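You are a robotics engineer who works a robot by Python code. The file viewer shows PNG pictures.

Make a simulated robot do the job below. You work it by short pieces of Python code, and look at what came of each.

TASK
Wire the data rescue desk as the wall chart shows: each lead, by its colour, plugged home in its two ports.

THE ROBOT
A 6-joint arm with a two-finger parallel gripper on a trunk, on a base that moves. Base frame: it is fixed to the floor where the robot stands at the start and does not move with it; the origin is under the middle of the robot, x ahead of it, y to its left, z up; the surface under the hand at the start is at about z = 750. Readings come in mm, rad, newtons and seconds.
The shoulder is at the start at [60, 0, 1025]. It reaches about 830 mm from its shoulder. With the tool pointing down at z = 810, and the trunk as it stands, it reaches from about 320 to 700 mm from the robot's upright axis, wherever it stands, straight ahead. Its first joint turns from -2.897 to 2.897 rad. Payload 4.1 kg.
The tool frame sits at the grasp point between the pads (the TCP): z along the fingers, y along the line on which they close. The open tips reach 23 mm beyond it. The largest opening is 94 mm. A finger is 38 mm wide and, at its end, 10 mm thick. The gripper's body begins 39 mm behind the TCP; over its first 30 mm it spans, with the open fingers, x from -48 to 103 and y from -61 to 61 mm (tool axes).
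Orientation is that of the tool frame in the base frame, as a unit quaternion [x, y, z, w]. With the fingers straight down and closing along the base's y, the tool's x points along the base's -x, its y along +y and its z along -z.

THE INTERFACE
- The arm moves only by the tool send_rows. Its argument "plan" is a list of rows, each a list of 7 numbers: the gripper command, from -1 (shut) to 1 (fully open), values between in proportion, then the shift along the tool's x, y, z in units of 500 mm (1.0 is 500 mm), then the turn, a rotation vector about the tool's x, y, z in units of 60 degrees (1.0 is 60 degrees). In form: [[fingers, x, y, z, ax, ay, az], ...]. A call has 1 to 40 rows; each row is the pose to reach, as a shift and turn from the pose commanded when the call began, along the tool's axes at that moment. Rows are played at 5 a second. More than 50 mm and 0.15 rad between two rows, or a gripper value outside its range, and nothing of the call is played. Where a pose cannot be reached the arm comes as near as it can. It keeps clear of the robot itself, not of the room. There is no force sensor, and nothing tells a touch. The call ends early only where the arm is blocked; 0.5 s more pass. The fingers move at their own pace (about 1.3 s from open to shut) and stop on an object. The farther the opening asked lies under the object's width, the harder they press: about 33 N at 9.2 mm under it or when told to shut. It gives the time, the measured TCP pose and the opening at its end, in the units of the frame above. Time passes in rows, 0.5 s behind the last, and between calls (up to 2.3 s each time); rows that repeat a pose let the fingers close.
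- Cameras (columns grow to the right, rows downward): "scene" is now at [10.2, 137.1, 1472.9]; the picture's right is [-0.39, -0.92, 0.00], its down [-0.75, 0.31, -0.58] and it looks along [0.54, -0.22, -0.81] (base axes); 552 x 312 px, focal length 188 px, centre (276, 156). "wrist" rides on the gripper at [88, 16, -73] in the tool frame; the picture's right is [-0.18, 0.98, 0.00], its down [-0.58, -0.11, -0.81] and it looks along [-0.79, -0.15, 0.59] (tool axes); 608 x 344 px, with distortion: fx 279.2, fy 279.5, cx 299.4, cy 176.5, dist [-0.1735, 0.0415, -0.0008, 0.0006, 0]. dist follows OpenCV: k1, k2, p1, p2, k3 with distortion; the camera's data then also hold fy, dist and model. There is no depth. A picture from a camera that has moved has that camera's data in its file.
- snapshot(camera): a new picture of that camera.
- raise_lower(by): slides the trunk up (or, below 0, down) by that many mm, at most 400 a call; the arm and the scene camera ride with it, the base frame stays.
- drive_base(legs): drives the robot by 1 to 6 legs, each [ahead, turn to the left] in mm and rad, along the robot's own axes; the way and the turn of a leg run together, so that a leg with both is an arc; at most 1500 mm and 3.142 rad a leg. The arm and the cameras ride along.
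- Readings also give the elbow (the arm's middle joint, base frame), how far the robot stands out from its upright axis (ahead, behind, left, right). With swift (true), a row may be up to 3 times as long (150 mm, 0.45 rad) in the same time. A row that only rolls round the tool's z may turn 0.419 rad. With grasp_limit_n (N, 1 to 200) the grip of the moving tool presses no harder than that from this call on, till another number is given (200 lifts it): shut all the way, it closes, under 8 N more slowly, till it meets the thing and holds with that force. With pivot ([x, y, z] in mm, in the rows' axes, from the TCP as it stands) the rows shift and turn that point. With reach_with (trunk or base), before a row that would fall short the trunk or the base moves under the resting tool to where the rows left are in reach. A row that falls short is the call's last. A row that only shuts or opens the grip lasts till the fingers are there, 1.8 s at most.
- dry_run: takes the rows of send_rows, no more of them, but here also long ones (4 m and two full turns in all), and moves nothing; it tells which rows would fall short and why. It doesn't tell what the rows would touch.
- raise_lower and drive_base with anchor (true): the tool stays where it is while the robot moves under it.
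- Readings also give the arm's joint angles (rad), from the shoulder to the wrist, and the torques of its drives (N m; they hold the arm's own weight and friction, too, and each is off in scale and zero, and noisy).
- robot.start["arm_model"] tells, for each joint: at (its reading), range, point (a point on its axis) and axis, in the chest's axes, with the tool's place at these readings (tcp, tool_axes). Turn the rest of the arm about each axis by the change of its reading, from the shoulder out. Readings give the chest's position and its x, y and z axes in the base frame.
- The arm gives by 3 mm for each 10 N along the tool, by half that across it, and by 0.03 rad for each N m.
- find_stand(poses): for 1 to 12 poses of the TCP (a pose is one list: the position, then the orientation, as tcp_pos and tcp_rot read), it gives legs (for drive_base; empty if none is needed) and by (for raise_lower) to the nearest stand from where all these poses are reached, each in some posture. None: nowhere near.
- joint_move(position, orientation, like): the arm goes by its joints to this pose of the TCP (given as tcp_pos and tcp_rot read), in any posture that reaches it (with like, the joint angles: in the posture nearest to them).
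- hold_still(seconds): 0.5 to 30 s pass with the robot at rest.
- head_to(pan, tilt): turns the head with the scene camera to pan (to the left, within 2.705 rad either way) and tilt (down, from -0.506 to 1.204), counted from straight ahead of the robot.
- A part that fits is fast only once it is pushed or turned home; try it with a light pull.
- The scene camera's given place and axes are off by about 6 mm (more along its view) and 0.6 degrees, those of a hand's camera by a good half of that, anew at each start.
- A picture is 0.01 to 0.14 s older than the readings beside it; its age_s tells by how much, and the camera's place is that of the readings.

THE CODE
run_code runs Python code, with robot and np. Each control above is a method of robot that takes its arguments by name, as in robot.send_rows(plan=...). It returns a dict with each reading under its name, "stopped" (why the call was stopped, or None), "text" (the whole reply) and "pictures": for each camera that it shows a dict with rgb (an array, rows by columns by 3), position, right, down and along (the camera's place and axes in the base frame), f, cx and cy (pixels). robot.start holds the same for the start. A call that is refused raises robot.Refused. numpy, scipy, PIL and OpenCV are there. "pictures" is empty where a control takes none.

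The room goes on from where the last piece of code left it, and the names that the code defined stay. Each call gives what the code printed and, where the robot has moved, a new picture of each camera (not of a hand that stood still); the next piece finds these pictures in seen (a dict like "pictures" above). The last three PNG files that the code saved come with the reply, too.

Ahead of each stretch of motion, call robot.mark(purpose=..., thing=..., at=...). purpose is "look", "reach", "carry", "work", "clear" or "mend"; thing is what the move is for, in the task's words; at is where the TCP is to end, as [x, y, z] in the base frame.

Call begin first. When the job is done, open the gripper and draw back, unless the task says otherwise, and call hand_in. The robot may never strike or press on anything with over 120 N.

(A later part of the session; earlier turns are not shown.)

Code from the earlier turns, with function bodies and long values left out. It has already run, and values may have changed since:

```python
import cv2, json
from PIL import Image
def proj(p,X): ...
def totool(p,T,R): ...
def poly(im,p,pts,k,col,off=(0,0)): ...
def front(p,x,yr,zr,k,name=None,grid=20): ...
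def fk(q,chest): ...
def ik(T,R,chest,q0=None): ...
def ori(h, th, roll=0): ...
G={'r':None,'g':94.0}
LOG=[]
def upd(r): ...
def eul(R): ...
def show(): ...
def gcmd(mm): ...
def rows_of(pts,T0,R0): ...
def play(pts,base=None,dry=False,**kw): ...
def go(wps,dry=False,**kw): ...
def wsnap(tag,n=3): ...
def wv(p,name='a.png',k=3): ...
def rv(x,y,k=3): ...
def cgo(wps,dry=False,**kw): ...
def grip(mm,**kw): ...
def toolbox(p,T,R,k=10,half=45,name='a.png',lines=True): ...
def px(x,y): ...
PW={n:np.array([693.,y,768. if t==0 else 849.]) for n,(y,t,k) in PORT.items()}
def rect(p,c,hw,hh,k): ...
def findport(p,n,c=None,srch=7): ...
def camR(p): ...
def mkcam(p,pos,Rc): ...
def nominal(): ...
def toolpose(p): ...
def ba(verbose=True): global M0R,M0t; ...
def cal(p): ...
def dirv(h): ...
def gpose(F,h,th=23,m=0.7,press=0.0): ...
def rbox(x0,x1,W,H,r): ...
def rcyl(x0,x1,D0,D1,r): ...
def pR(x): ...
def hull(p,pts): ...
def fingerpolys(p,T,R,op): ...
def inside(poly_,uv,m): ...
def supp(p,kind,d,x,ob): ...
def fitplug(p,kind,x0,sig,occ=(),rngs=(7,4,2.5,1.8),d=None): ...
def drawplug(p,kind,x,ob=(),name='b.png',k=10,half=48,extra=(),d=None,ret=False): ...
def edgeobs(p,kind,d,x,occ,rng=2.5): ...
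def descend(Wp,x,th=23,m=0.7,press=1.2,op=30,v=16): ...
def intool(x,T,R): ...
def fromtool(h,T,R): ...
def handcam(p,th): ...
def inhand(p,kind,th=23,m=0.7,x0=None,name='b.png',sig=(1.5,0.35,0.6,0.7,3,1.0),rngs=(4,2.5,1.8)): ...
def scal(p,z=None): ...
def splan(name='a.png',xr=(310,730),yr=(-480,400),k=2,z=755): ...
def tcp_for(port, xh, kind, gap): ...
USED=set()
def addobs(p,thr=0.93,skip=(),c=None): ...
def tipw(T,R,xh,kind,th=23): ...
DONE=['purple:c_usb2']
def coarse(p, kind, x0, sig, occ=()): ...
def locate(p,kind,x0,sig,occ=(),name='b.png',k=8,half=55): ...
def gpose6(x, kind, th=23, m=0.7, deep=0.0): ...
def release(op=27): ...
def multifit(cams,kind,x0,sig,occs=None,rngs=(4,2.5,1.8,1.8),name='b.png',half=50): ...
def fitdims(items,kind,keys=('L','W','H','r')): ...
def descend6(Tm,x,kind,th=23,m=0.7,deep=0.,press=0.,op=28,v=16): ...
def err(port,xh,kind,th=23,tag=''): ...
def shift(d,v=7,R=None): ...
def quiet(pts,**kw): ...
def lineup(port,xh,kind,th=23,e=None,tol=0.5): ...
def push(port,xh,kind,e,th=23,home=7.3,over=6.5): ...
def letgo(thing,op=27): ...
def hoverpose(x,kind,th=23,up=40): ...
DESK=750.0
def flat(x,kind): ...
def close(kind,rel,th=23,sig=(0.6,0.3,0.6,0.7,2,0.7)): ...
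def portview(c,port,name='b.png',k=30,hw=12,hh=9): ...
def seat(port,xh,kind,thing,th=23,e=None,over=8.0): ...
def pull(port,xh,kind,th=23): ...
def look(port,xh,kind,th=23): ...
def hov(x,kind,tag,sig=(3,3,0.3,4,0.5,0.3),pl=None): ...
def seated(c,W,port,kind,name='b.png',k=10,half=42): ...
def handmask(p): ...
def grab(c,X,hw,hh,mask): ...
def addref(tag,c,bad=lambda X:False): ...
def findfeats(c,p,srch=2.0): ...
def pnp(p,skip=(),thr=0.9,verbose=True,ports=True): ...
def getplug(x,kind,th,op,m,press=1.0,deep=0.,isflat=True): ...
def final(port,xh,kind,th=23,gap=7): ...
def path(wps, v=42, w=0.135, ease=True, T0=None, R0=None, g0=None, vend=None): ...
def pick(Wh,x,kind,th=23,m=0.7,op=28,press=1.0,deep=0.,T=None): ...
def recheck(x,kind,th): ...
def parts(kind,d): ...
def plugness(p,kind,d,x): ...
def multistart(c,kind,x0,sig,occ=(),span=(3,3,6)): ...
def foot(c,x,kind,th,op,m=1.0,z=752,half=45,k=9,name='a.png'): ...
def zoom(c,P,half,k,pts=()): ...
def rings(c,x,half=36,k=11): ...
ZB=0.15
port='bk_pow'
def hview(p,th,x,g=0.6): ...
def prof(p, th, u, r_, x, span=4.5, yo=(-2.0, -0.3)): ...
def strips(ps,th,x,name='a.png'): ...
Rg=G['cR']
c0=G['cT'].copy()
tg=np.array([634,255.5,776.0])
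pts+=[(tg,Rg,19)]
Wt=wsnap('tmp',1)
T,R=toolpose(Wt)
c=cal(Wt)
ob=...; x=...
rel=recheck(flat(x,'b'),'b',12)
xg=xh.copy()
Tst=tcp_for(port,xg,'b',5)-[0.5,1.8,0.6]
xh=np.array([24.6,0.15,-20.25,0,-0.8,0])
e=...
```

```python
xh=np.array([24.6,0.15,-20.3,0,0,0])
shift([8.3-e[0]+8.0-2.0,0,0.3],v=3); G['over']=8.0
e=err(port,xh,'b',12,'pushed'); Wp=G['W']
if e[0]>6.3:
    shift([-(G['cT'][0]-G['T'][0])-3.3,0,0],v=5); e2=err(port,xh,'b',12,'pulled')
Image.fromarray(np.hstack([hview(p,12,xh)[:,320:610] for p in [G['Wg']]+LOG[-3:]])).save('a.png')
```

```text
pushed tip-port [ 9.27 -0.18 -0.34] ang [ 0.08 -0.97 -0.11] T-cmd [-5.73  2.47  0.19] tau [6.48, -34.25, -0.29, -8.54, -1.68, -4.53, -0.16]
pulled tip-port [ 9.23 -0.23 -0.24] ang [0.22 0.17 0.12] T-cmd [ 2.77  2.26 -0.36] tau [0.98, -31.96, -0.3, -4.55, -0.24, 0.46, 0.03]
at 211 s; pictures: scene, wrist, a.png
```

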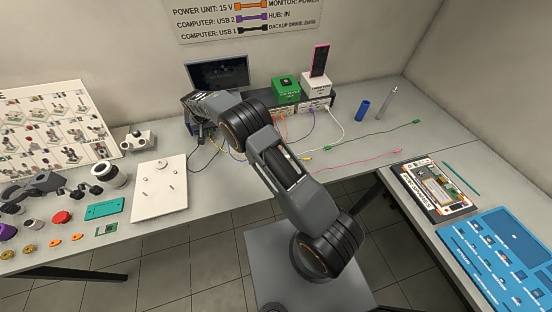

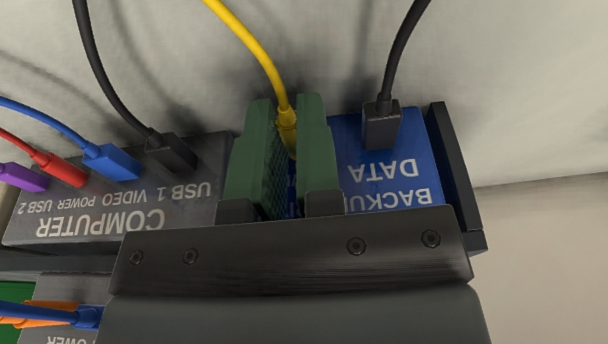

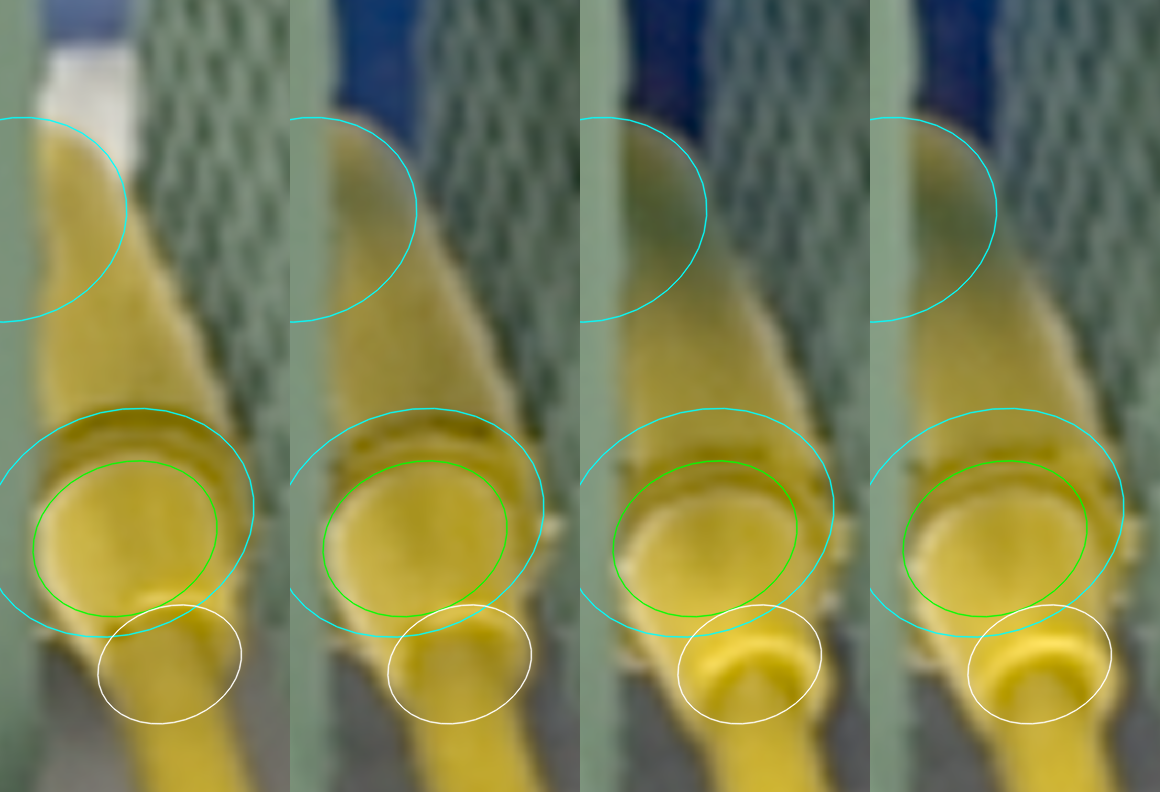

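```python
w0=letgo("yellow plug in BACKUP DRIVE: POWER",op=24)
W=wsnap('released bk_pow'); T,R,c=pnp(W,skip=(port,)); seated(c,W,port,'b')
def enh(c,g=0.65,k=290): c2=dict(c); c2['rgb']=np.clip((c['rgb']/255.)**g*k,0,255).astype(np.uint8); return c2
Image.fromarray(rings(enh(c),np.r_[PW[port],0,0,0])).save('a.png')
S=splan('c.png',xr=(310,730),yr=(-330,330),k=2.2)
```

```text
pnp [] +12 labels corr [-0.11 -0.47  0.01  1.47 -0.32  0.23] rms 0.13 T [664.16 255.85 792.67] eul [-0.16 12.06  0.18]
bk_pow front-port [-0.13  0.18  0.23] ang [ 1.73  4.6  -0.  ] sd [0.59 0.09 0.27 0.45 1.21 0.01] rms 0.29 n 85
at 211 s; pictures: scene, wrist, b.png, a.png, c.png
```

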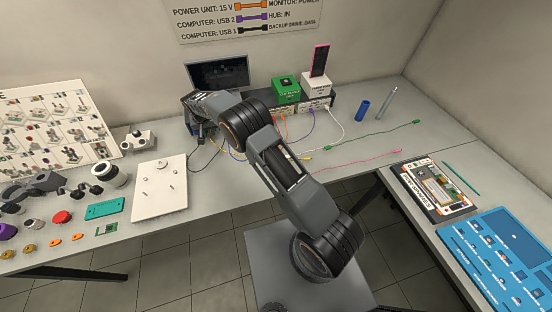

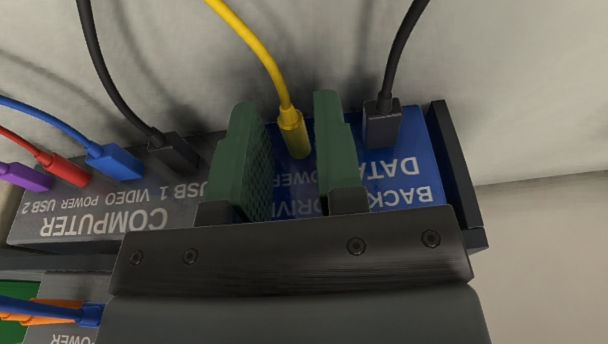

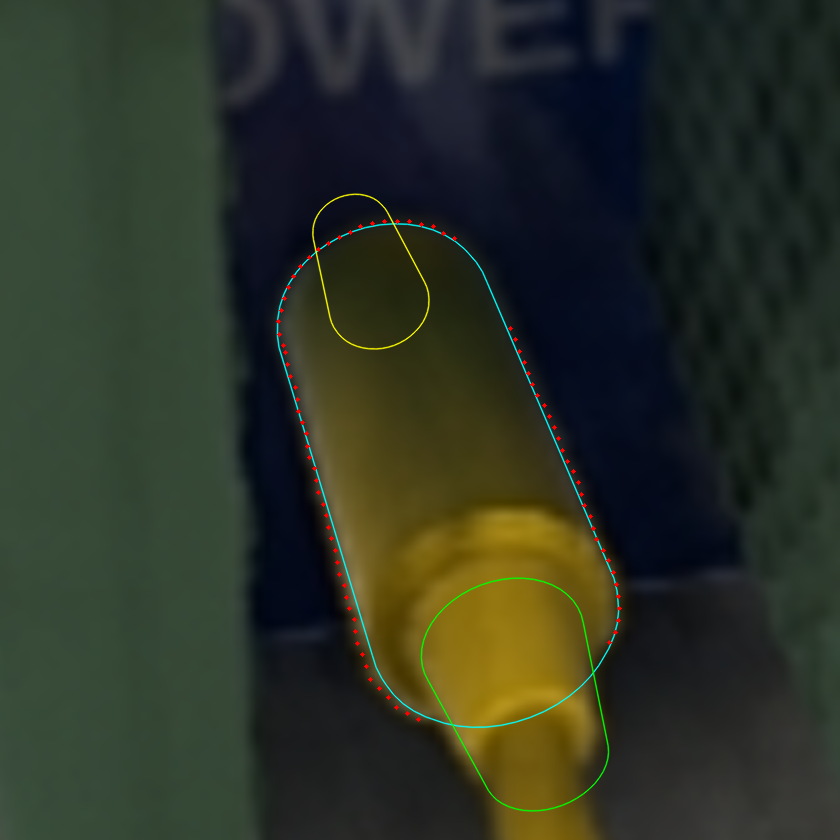

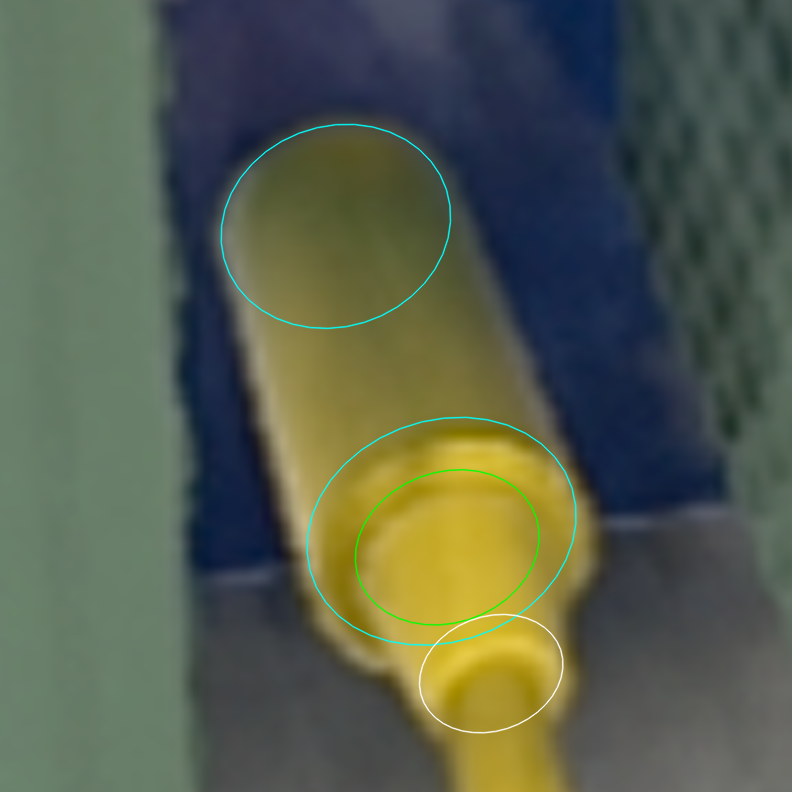

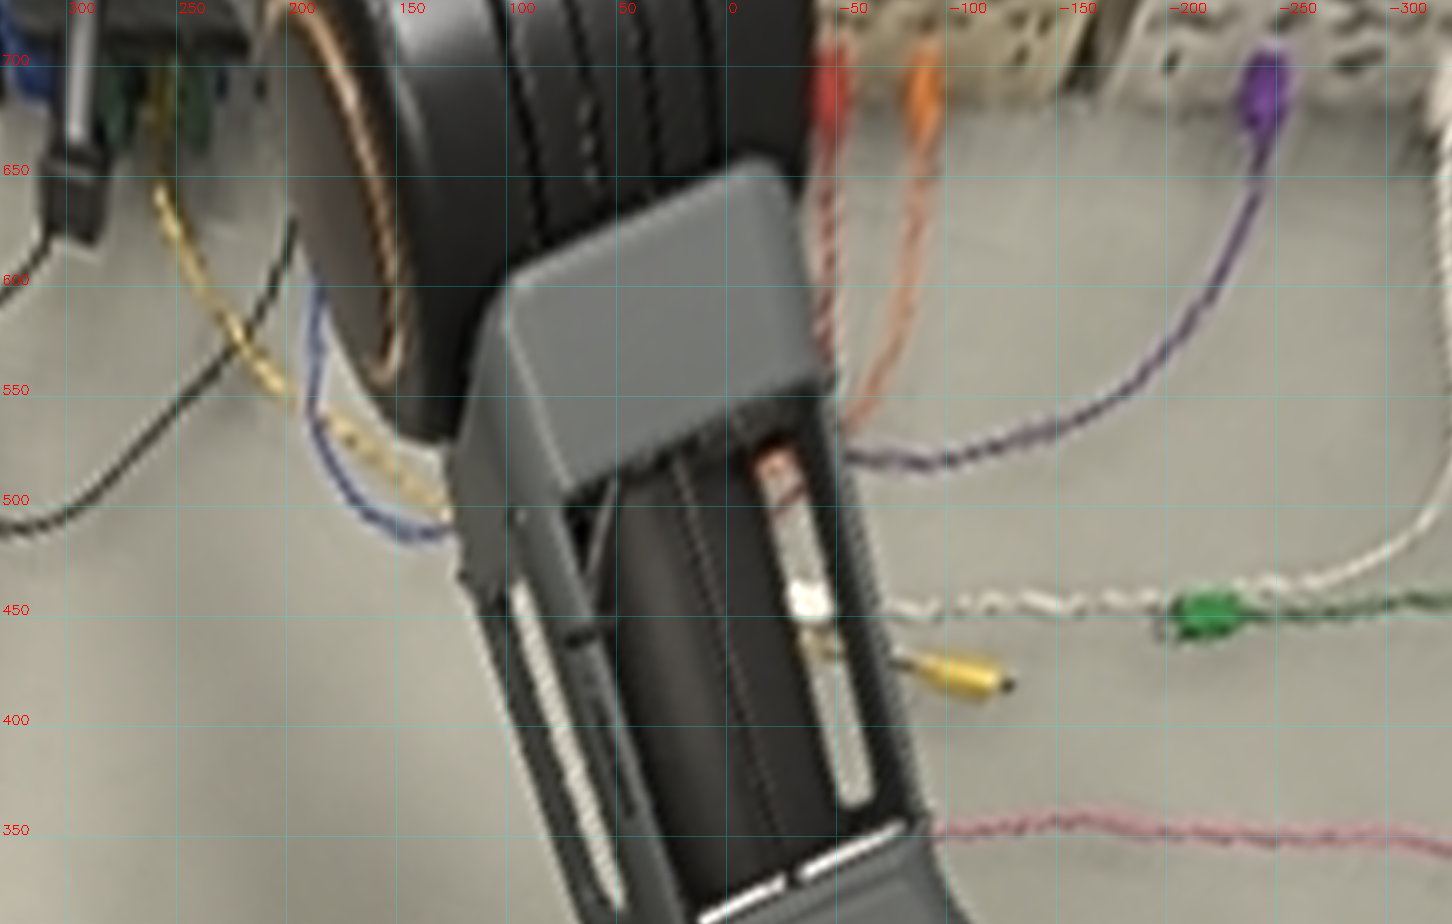

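```python
USED.add('bk_pow'); DONE.append("yellow plug in BACKUP DRIVE: POWER")
xy=flat([420,-123,0,-100],'b'); Th,Rh=hoverpose(xy,'b',12)
robot.mark(purpose="reach",thing="yellow lead's free plug",at=list(Th))
wp=[w0,(np.array([590,252,872.]),ori(-3,12),24),(np.array([505,150,905.]),ori(-35,12),24),(Th+[14,45,40],ori(-88,12),24),(Th+[-0.5,-1.8,0],Rh,24)]
cgo(wp,dry=True); cgo(wp)
x=hov(xy,'b','yellow R')
```

```text
every row is in reach
t 215.1 tcp [425.9, -96.2, 817.0] h/tilt/roll [-100.03   11.89    0.07] open 23.7 q [0.178, 0.241, 0.0, 2.248, -0.333, 0.677, 1.829] chest [35.1, 0.4, 940.4] stopped None
plug [ 418.65 -122.    755.84 -102.8     0.27    0.  ] sd [0.16 0.36 0.28 0.26 0.48 0.01] rms 0.26 n 86
at 215 s; pictures: scene, wrist, c.png, a.png
```

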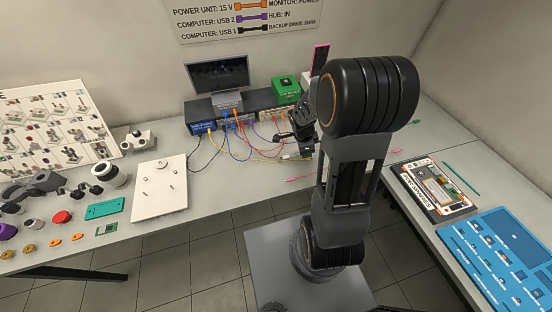

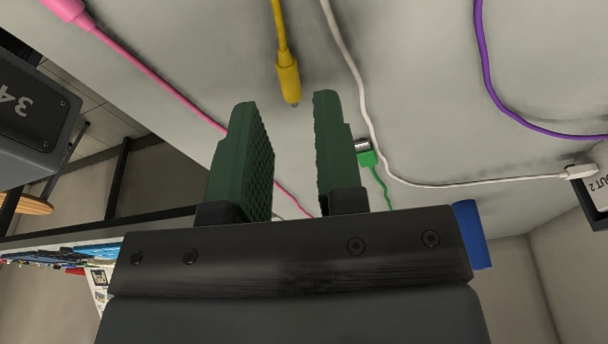

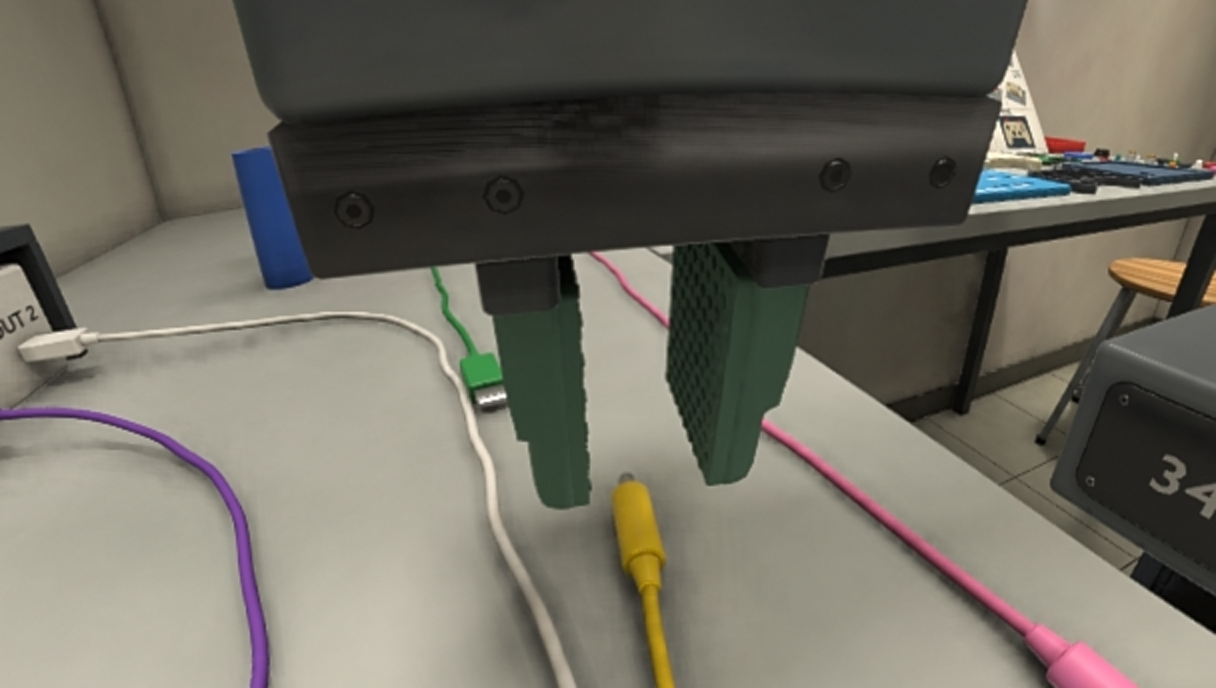

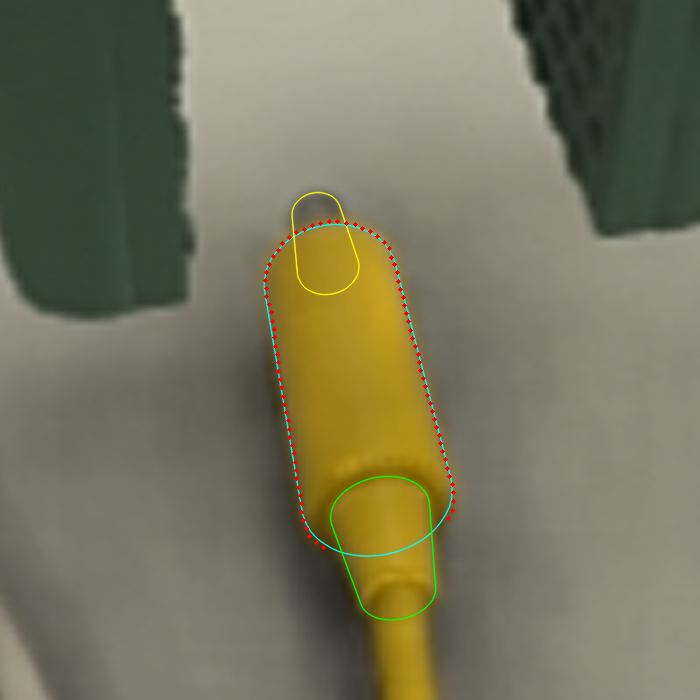

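```python
foot(G['ch'],flat(x,'b'),'b',12,19.5,name='c.png')
xh=getplug(x,'b',12,19.5,1.0); print(G['T'],G['T']-G['cT'],eul(G['R']))
if xh is not None: Image.fromarray(hview(G['Wg'],12,xh)).save('a.png')
```

```text
down: T [424.5  -98.49 777.09] target [424.05 -98.23 776.45] plug [ 419.26 -121.64  756.64 -102.79    0.68   -0.02] rel [ 23.8    0.04 -20.39] rms 0.47 open 20.1
opening 10.1
in hand [ 23.93   0.07 -20.56   0.     0.01  -0.  ] (expected [ 23.97   0.1  -20.49] ) sd [0.38 0.22 0.28 0.6  0.8  0.01] rms 0.23 n 7
[425.6 -97.8 777.7] [2.74 2.13 2.  ] [-102.9    11.85   -0.05]
at 217 s; pictures: scene, wrist, c.png, b.png, a.png
```

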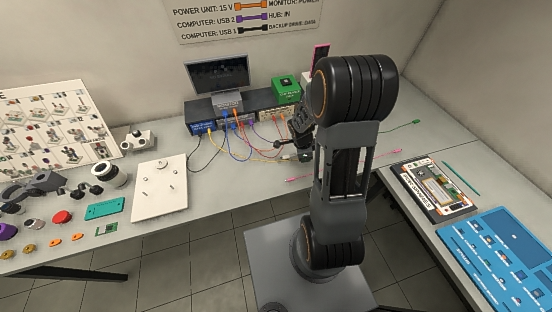

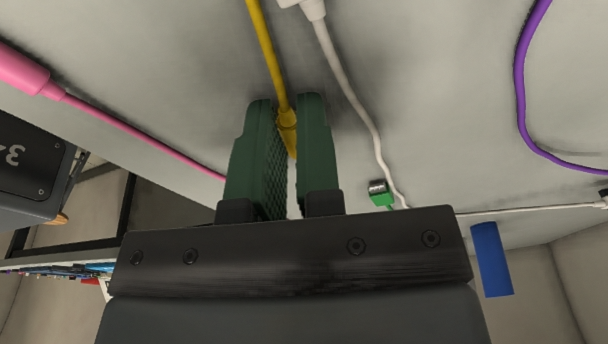

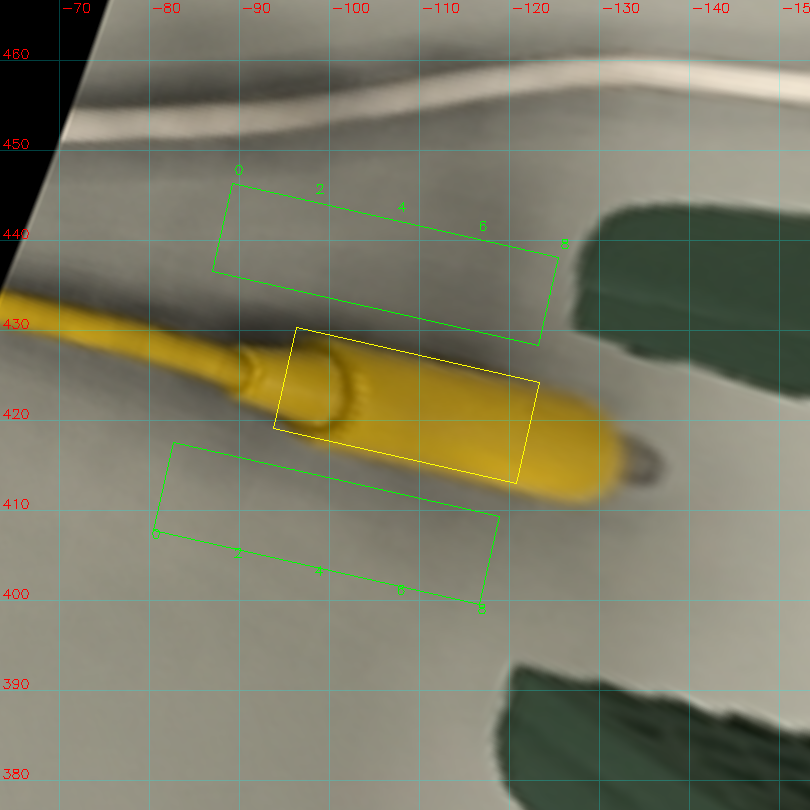

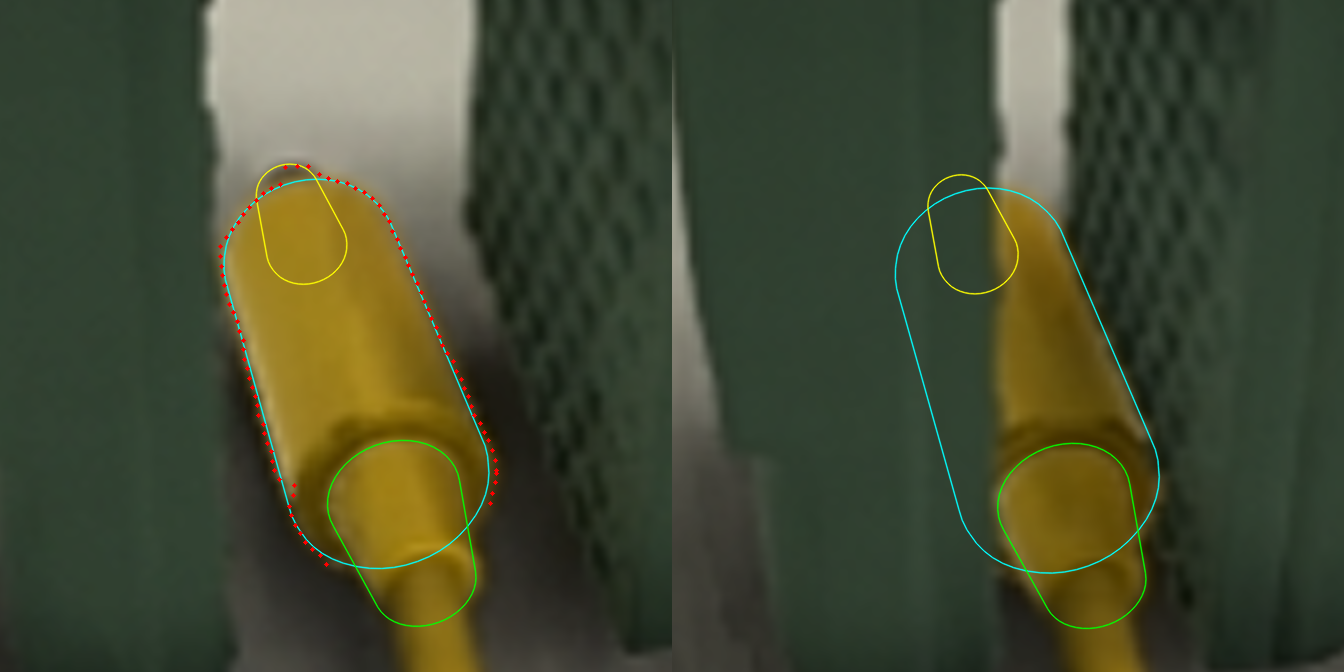

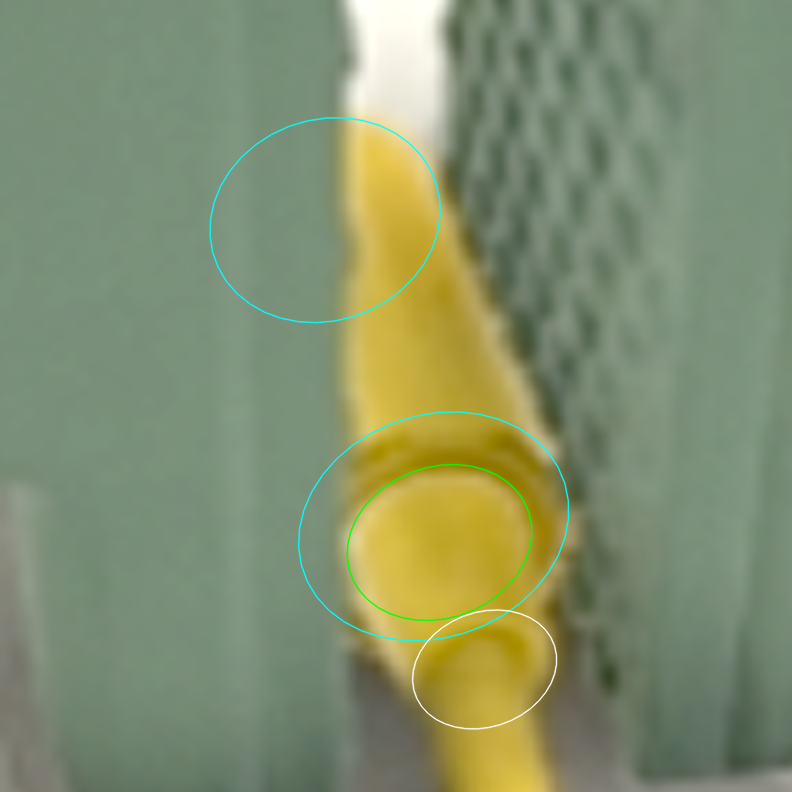

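```python
xh=np.array([24.0,0.15,-20.6,0,0,0]); port='p12'
robot.mark(purpose="carry",thing="yellow plug to POWER UNIT: 12 V",at=list(tcp_for(port,xh,'b',7)))
fin=[(p+[-0.5,-0.6,0],R_,g) for p,R_,g in final(port,xh,'b',12,gap=7.5)]
wp=[(G['cT']+[2,2,40],G['cR'],0),(np.array([468,-72,858.]),ori(-68,12),0),(np.array([548,-20,850.]),ori(-18,12),0),(np.array([604,-4,808.]),ori(-1,12),0)]+fin
cgo(wp,dry=True); cgo(wp)
e=look(port,xh,'b',12)
Image.fromarray(np.hstack([hview(p,12,xh)[:,200:700] for p in (G['Wg'],G['W'])])).save('a.png')
```

```text
every row is in reach
t 220.8 tcp [649.1, -1.5, 791.3] h/tilt/roll [ 0.11 11.82 -0.01] open 10.0 q [0.003, 0.724, 0.0, 1.532, 0.003, 0.675, -0.009] chest [35.1, 0.4, 940.4] stopped None
standoff tip-port [-6.92 -0.06 -0.53] ang [ 0.24 -0.08  0.08] T-cmd [ 1.11  1.68 -0.48] tau [0.16, -27.22, -0.36, -4.23, -0.04, -0.43, 0.03]
pnp ['p5', 'h_pow'] +17 labels corr [ 0.1   0.19  0.26  0.22 -0.81  1.96] rms 0.25 T [649.38  -1.93 791.72] eul [ 0.24 11.92  0.08]
in hand [ 24.22   0.05 -19.39   0.03  -0.64   0.01] (expected [ 24.     0.15 -20.6 ] ) sd [0.39 0.18 0.33 0.5  1.98 0.5 ] rms 0.31 n 6
at 221 s; pictures: scene, wrist, b.png, a.png
```

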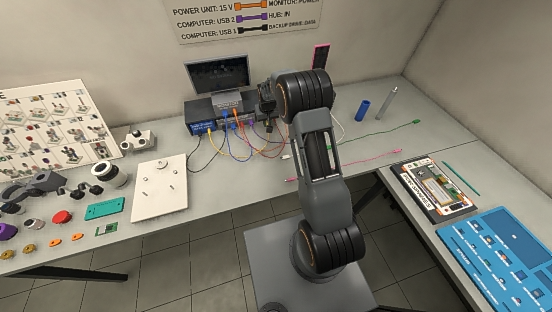

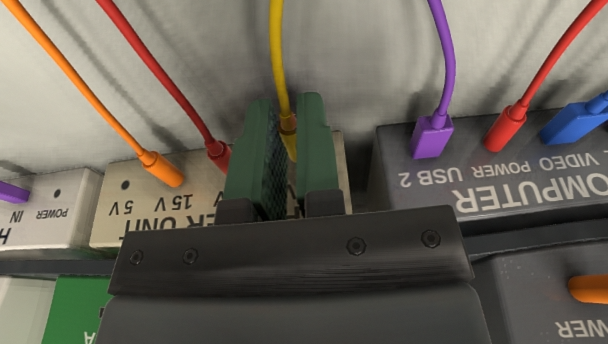

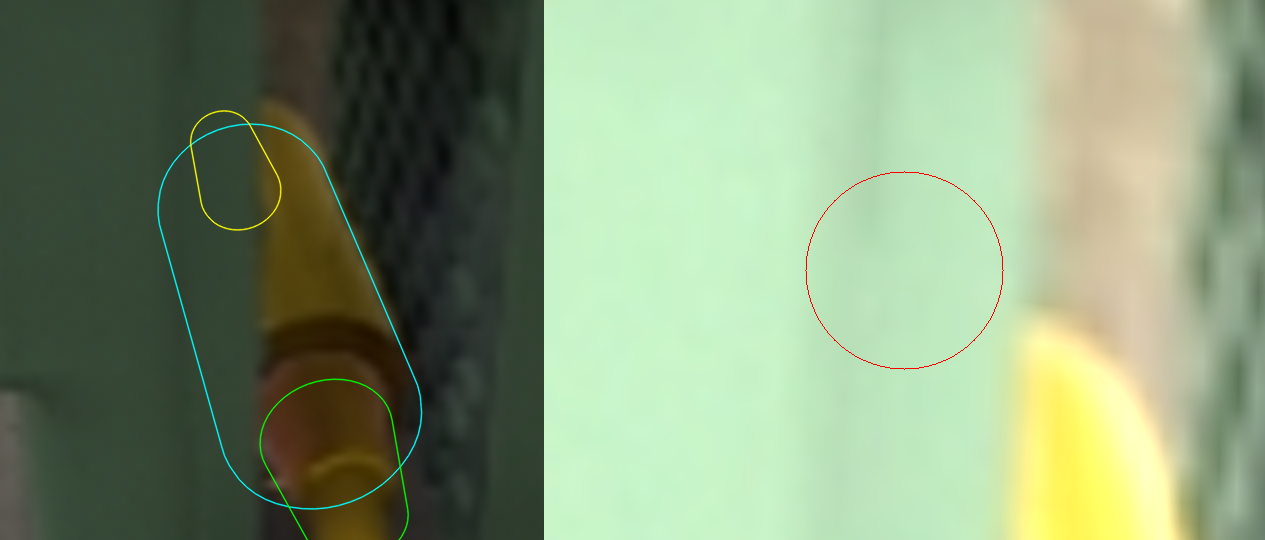

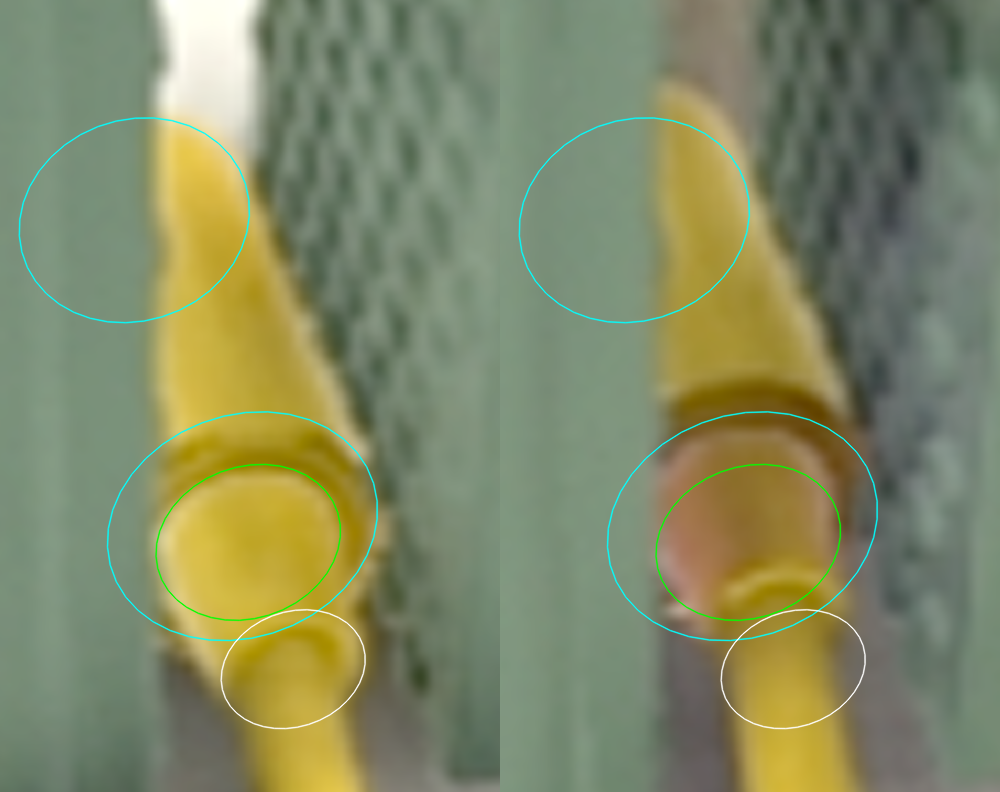

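```python
c,_=handcam(G['W'],12)
for nm,d in (('dx3',[3,0,0]),('dz1.85',[0,0,1.85]),('dy0.2',[0,0.2,0])):
    o=[]
    for u,r_ in ((-1,5.6),(-27.65,3.8),(-36,2.0)):
        P=xh[:3]+[u,0,0]; a=proj(c,P); b=proj(c,P+d)
        w=lambda P:np.linalg.norm(proj(c,P+[0,r_,0])-proj(c,P-[0,r_,0]))
        o.append((-(b-a)*11).round(1).tolist()+[round(11*(w(P+d)-w(P)),1)])
    print(nm,o)
def big(p,x,half=17,k=24,u=-31,g=0.7):
    c,_=handcam(p,12); cc=proj(c,xh[:3]+[u,0,0.9]); x0,y0=int(cc[0]-half),int(cc[1]-half)
    M=np.float32([[k,0,-x0*k+(k-1)/2],[0,k,-y0*k+(k-1)/2]]); im=cv2.warpAffine(p['rgb'],M,(2*half*k,2*half*k),flags=cv2.INTER_LANCZOS4).astype(float)
    im=np.clip((im/np.percentile(im,99.5))**g*255,0,255).astype(np.uint8); a=np.linspace(0,2*np.pi,40); R=pR(x)
    for u,r_,col in((-26.6,5.6,(0,255,255)),(-27.65,3.8,(0,255,0)),(-36,2.8,(255,255,255))):
        P=np.stack([a*0+u,r_*np.cos(a),r_*np.sin(a)],1)@R.T+x[:3]
        cv2.polylines(im,[(((proj(c,P)-[x0,y0])*k-0.5)*16).astype(np.int32)],True,col,1,cv2.LINE_AA,4)
    return im[::-1,::-1][:,150:690]
Image.fromarray(np.hstack([big(G['Wg'],xh),big(G['W'],xh+[3,0,0,0,1.0,0]),big(G['W'],xh+[0,0,1.85,0,-0.6,0])])).save('a.png')
```

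```text
dx3 [[-10.6, -30.0, np.float64(-4.0)], [-14.9, -42.0, np.float64(-3.7)], [-16.7, -47.1, np.float64(-2.2)]]
dz1.85 [[-1.5, -33.7, np.float64(1.3)], [-1.0, -37.7, np.float64(1.3)], [-0.7, -39.0, np.float64(0.8)]]
dy0.2 [[-4.1, 0.5, np.float64(0.1)], [-4.9, 0.7, np.float64(0.1)], [-5.1, 0.7, np.float64(0.1)]]
at 221 s; pictures: a.png
```

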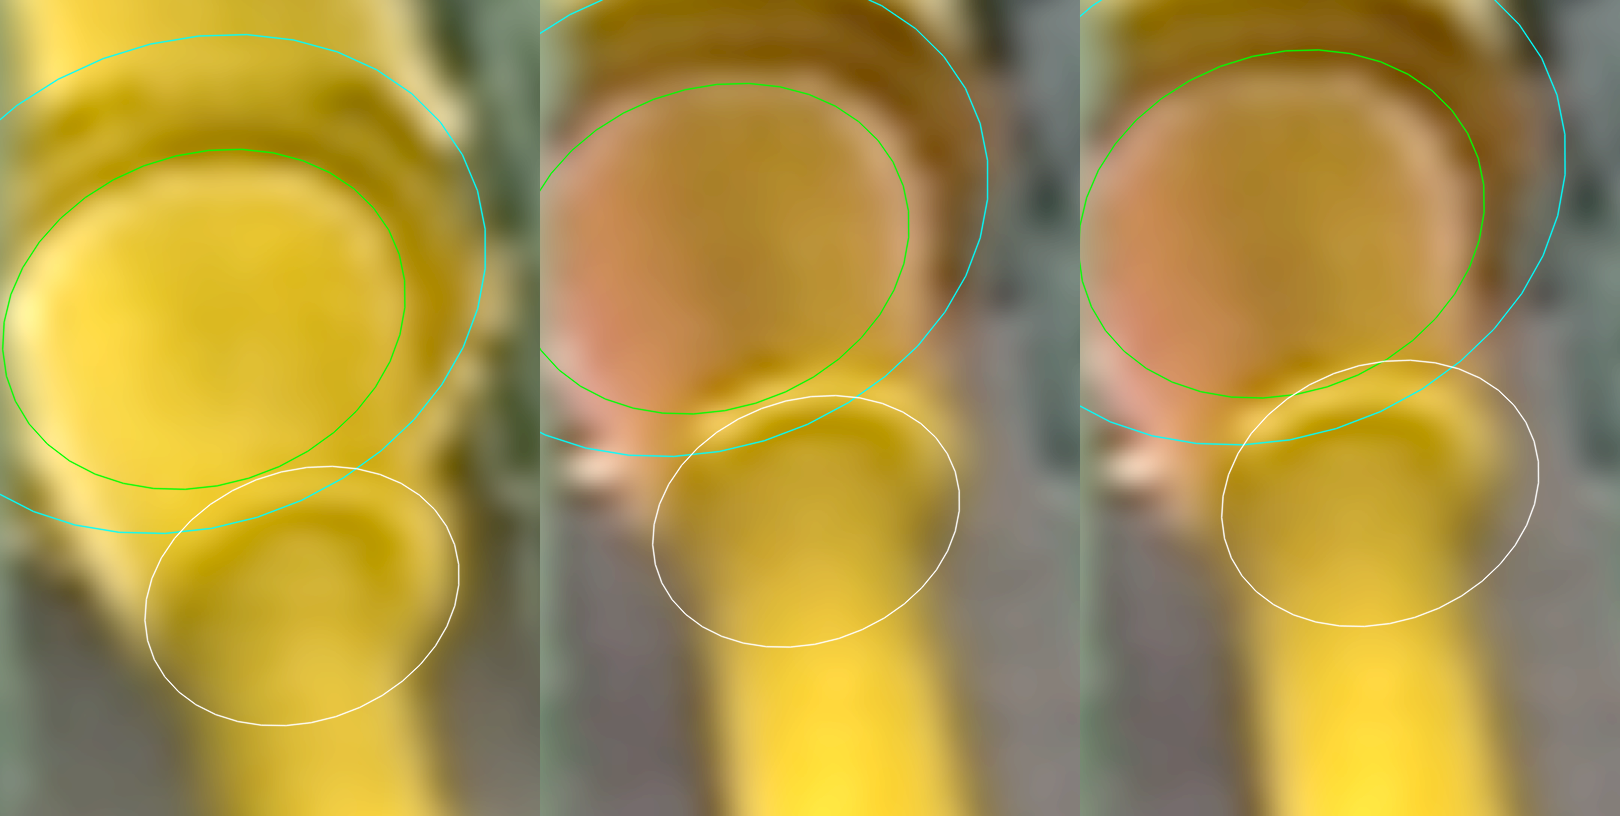

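```python
xh=np.array([26.4,0.15,-20.22,0,0.3,0]); Ws=G['W']
robot.mark(purpose="work",thing="yellow plug in POWER UNIT: 12 V",at=list(tcp_for(port,xh,'b',-8.3)))
e=err(port,xh,'b',12,'standoff'); e=lineup(port,xh,'b',12,e,tol=0.45)
if abs(e[1])<0.6 and abs(e[2]-ZB)<0.6:
    shift([-e[0]+5,-0.8*e[1],0.8*(ZB-e[2])+0.3],v=3); e=err(port,xh,'b',12,'entered')
Image.fromarray(np.hstack([hview(p,12,xh)[:,320:610] for p in [Ws]+LOG[-2:]])).save('a.png')
```

```text
standoff tip-port [-4.52 -0.05 -0.11] ang [0.24 0.22 0.08] T-cmd [ 1.11  1.67 -0.49] tau [0.16, -27.22, -0.36, -4.23, -0.04, -0.43, 0.03]
lined tip-port [-2.19  0.13  1.28] ang [0.14 0.36 0.1 ] T-cmd [1.37 1.86 0.56] tau [-0.37, -26.21, -0.27, -4.48, -0.11, -0.34, 0.04]
lined tip-port [-1.41 -0.04  0.43] ang [0.14 0.4  0.08] T-cmd [1.14 1.82 0.82] tau [0.21, -27.05, -0.33, -4.34, -0.01, -0.58, 0.02]
entered tip-port [ 2.58 -0.02  0.02] ang [0.12 0.08 0.09] T-cmd [-1.17  1.82  0.52] tau [0.27, -26.98, -0.27, -6.04, -0.11, -1.77, 0.06]
at 223 s; pictures: scene, wrist, a.png
```

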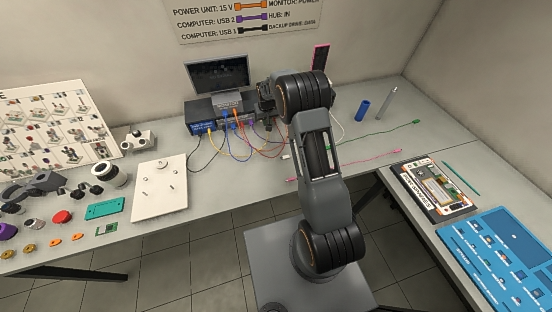

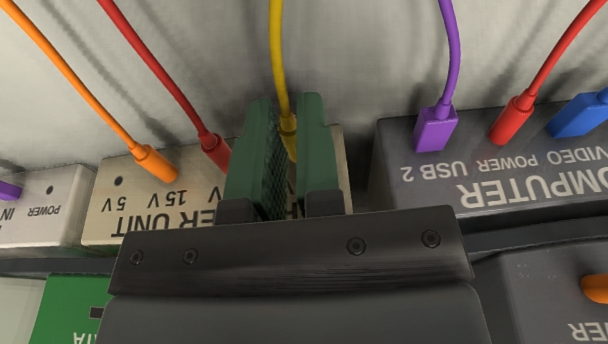

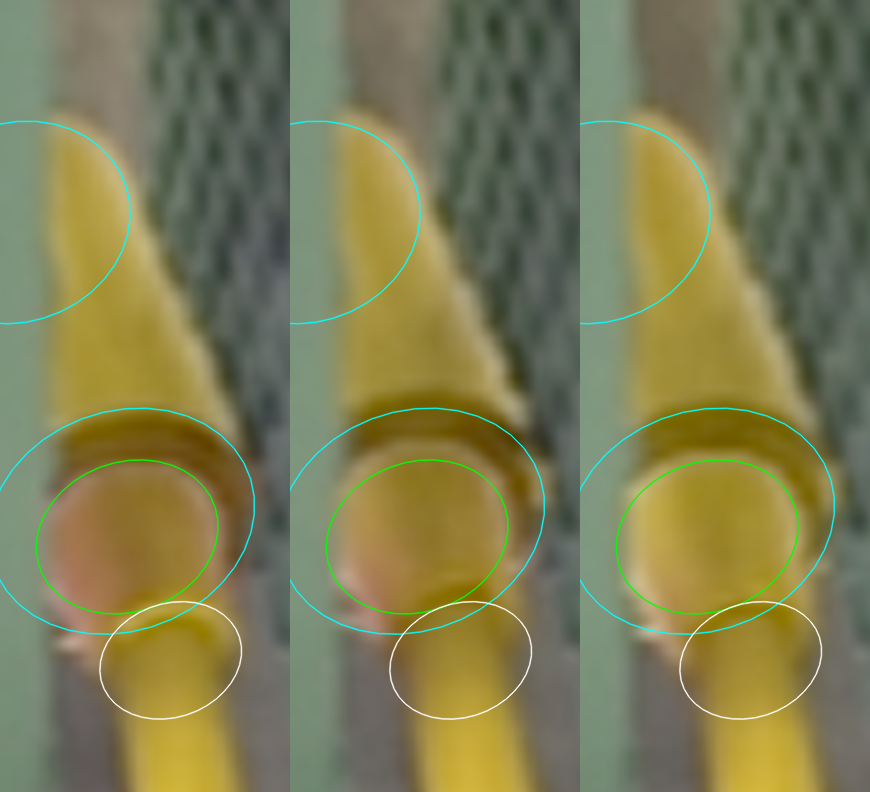

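```python
shift([8.3-e[0]+8.0-1.5,0,0.3],v=3); G['over']=8.0
e=err(port,xh,'b',12,'pushed'); Wp=G['W']
if e[0]>6.3:
    shift([-(G['cT'][0]-G['T'][0])-3.3,0,0],v=5); e2=err(port,xh,'b',12,'pulled')
Image.fromarray(np.hstack([hview(p,12,xh)[:,320:610] for p in [Ws]+LOG[-3:]])).save('a.png')
```

```text
pushed tip-port [ 9.16 -0.01 -0.67] ang [ 0.21 -0.94  0.17] T-cmd [-6.44  1.75  0.14] tau [0.62, -30.71, -0.33, -9.34, -0.24, -5.15, 0.01]
pulled tip-port [ 9.49 -0.06 -0.5 ] ang [0.15 0.17 0.08] T-cmd [ 2.31  1.77 -0.35] tau [0.32, -29.29, -0.38, -5.0, 0.09, -0.68, -0.04]
at 225 s; pictures: scene, wrist, a.png
```

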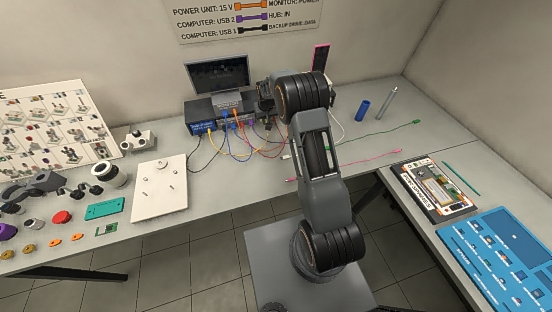

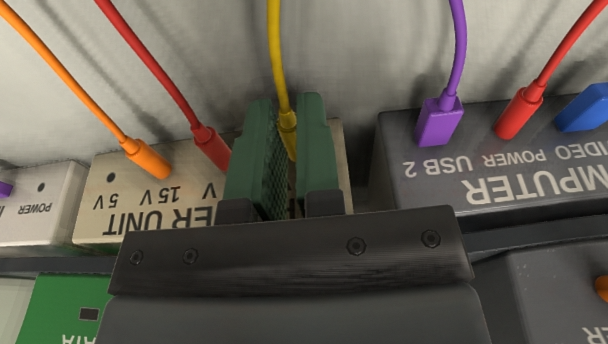

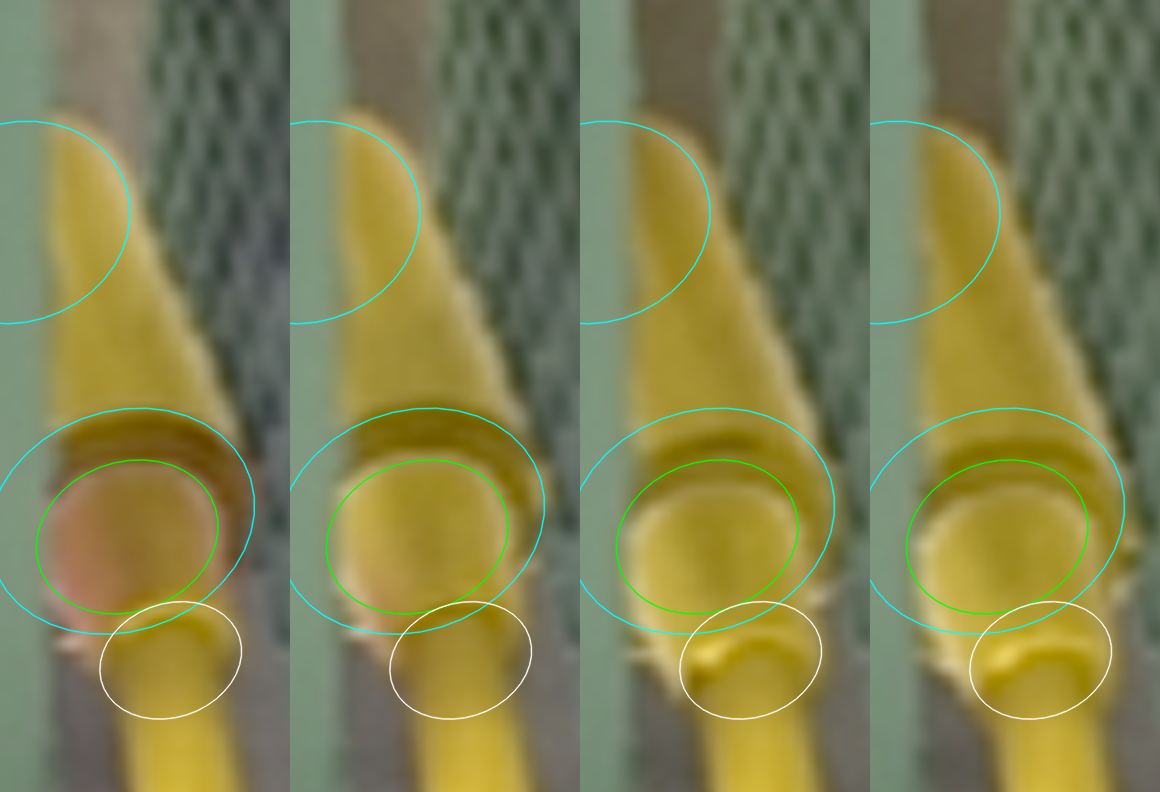

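```python
shift([-2.0,0,0],v=5); e2=err(port,xh,'b',12,'pulled more')
if e2[0]>8.3:
    USED.add(port); DONE.append("yellow plug in POWER UNIT: 12 V")
    w0=letgo("yellow plug in POWER UNIT: 12 V",op=22)
    W=wsnap('released p12'); T,R,c=pnp(W,skip=(port,)); seated(c,W,port,'b')
    Image.fromarray(np.hstack([rings(enh(c),np.r_[PW[q],0,0,0],k=8)[:,:] for q in ('p12','p19','p15')])[:, :1700]).save('a.png')
    S=splan('c.png',xr=(300,730),yr=(-760,330),k=1.4)
```

```text
pulled more tip-port [ 9.31  0.03 -0.48] ang [0.07 0.45 0.08] T-cmd [ 4.03  1.9  -0.5 ] tau [-1.16, -28.52, -0.3, -3.57, 0.0, 0.73, 0.0]
pnp ['p5', 'h_pow'] +15 labels corr [-0.13 -0.31  0.17  0.43 -0.69  0.71] rms 0.29 T [661.08  -0.97 791.66] eul [ 0.04 12.23  0.05]
p12 front-port [0.34 0.38 0.18] ang [1.79 5.05 0.  ] sd [0.61 0.09 0.26 0.47 1.18 0.01] rms 0.41 n 92
at 226 s; pictures: scene, wrist, b.png, a.png, c.png
```

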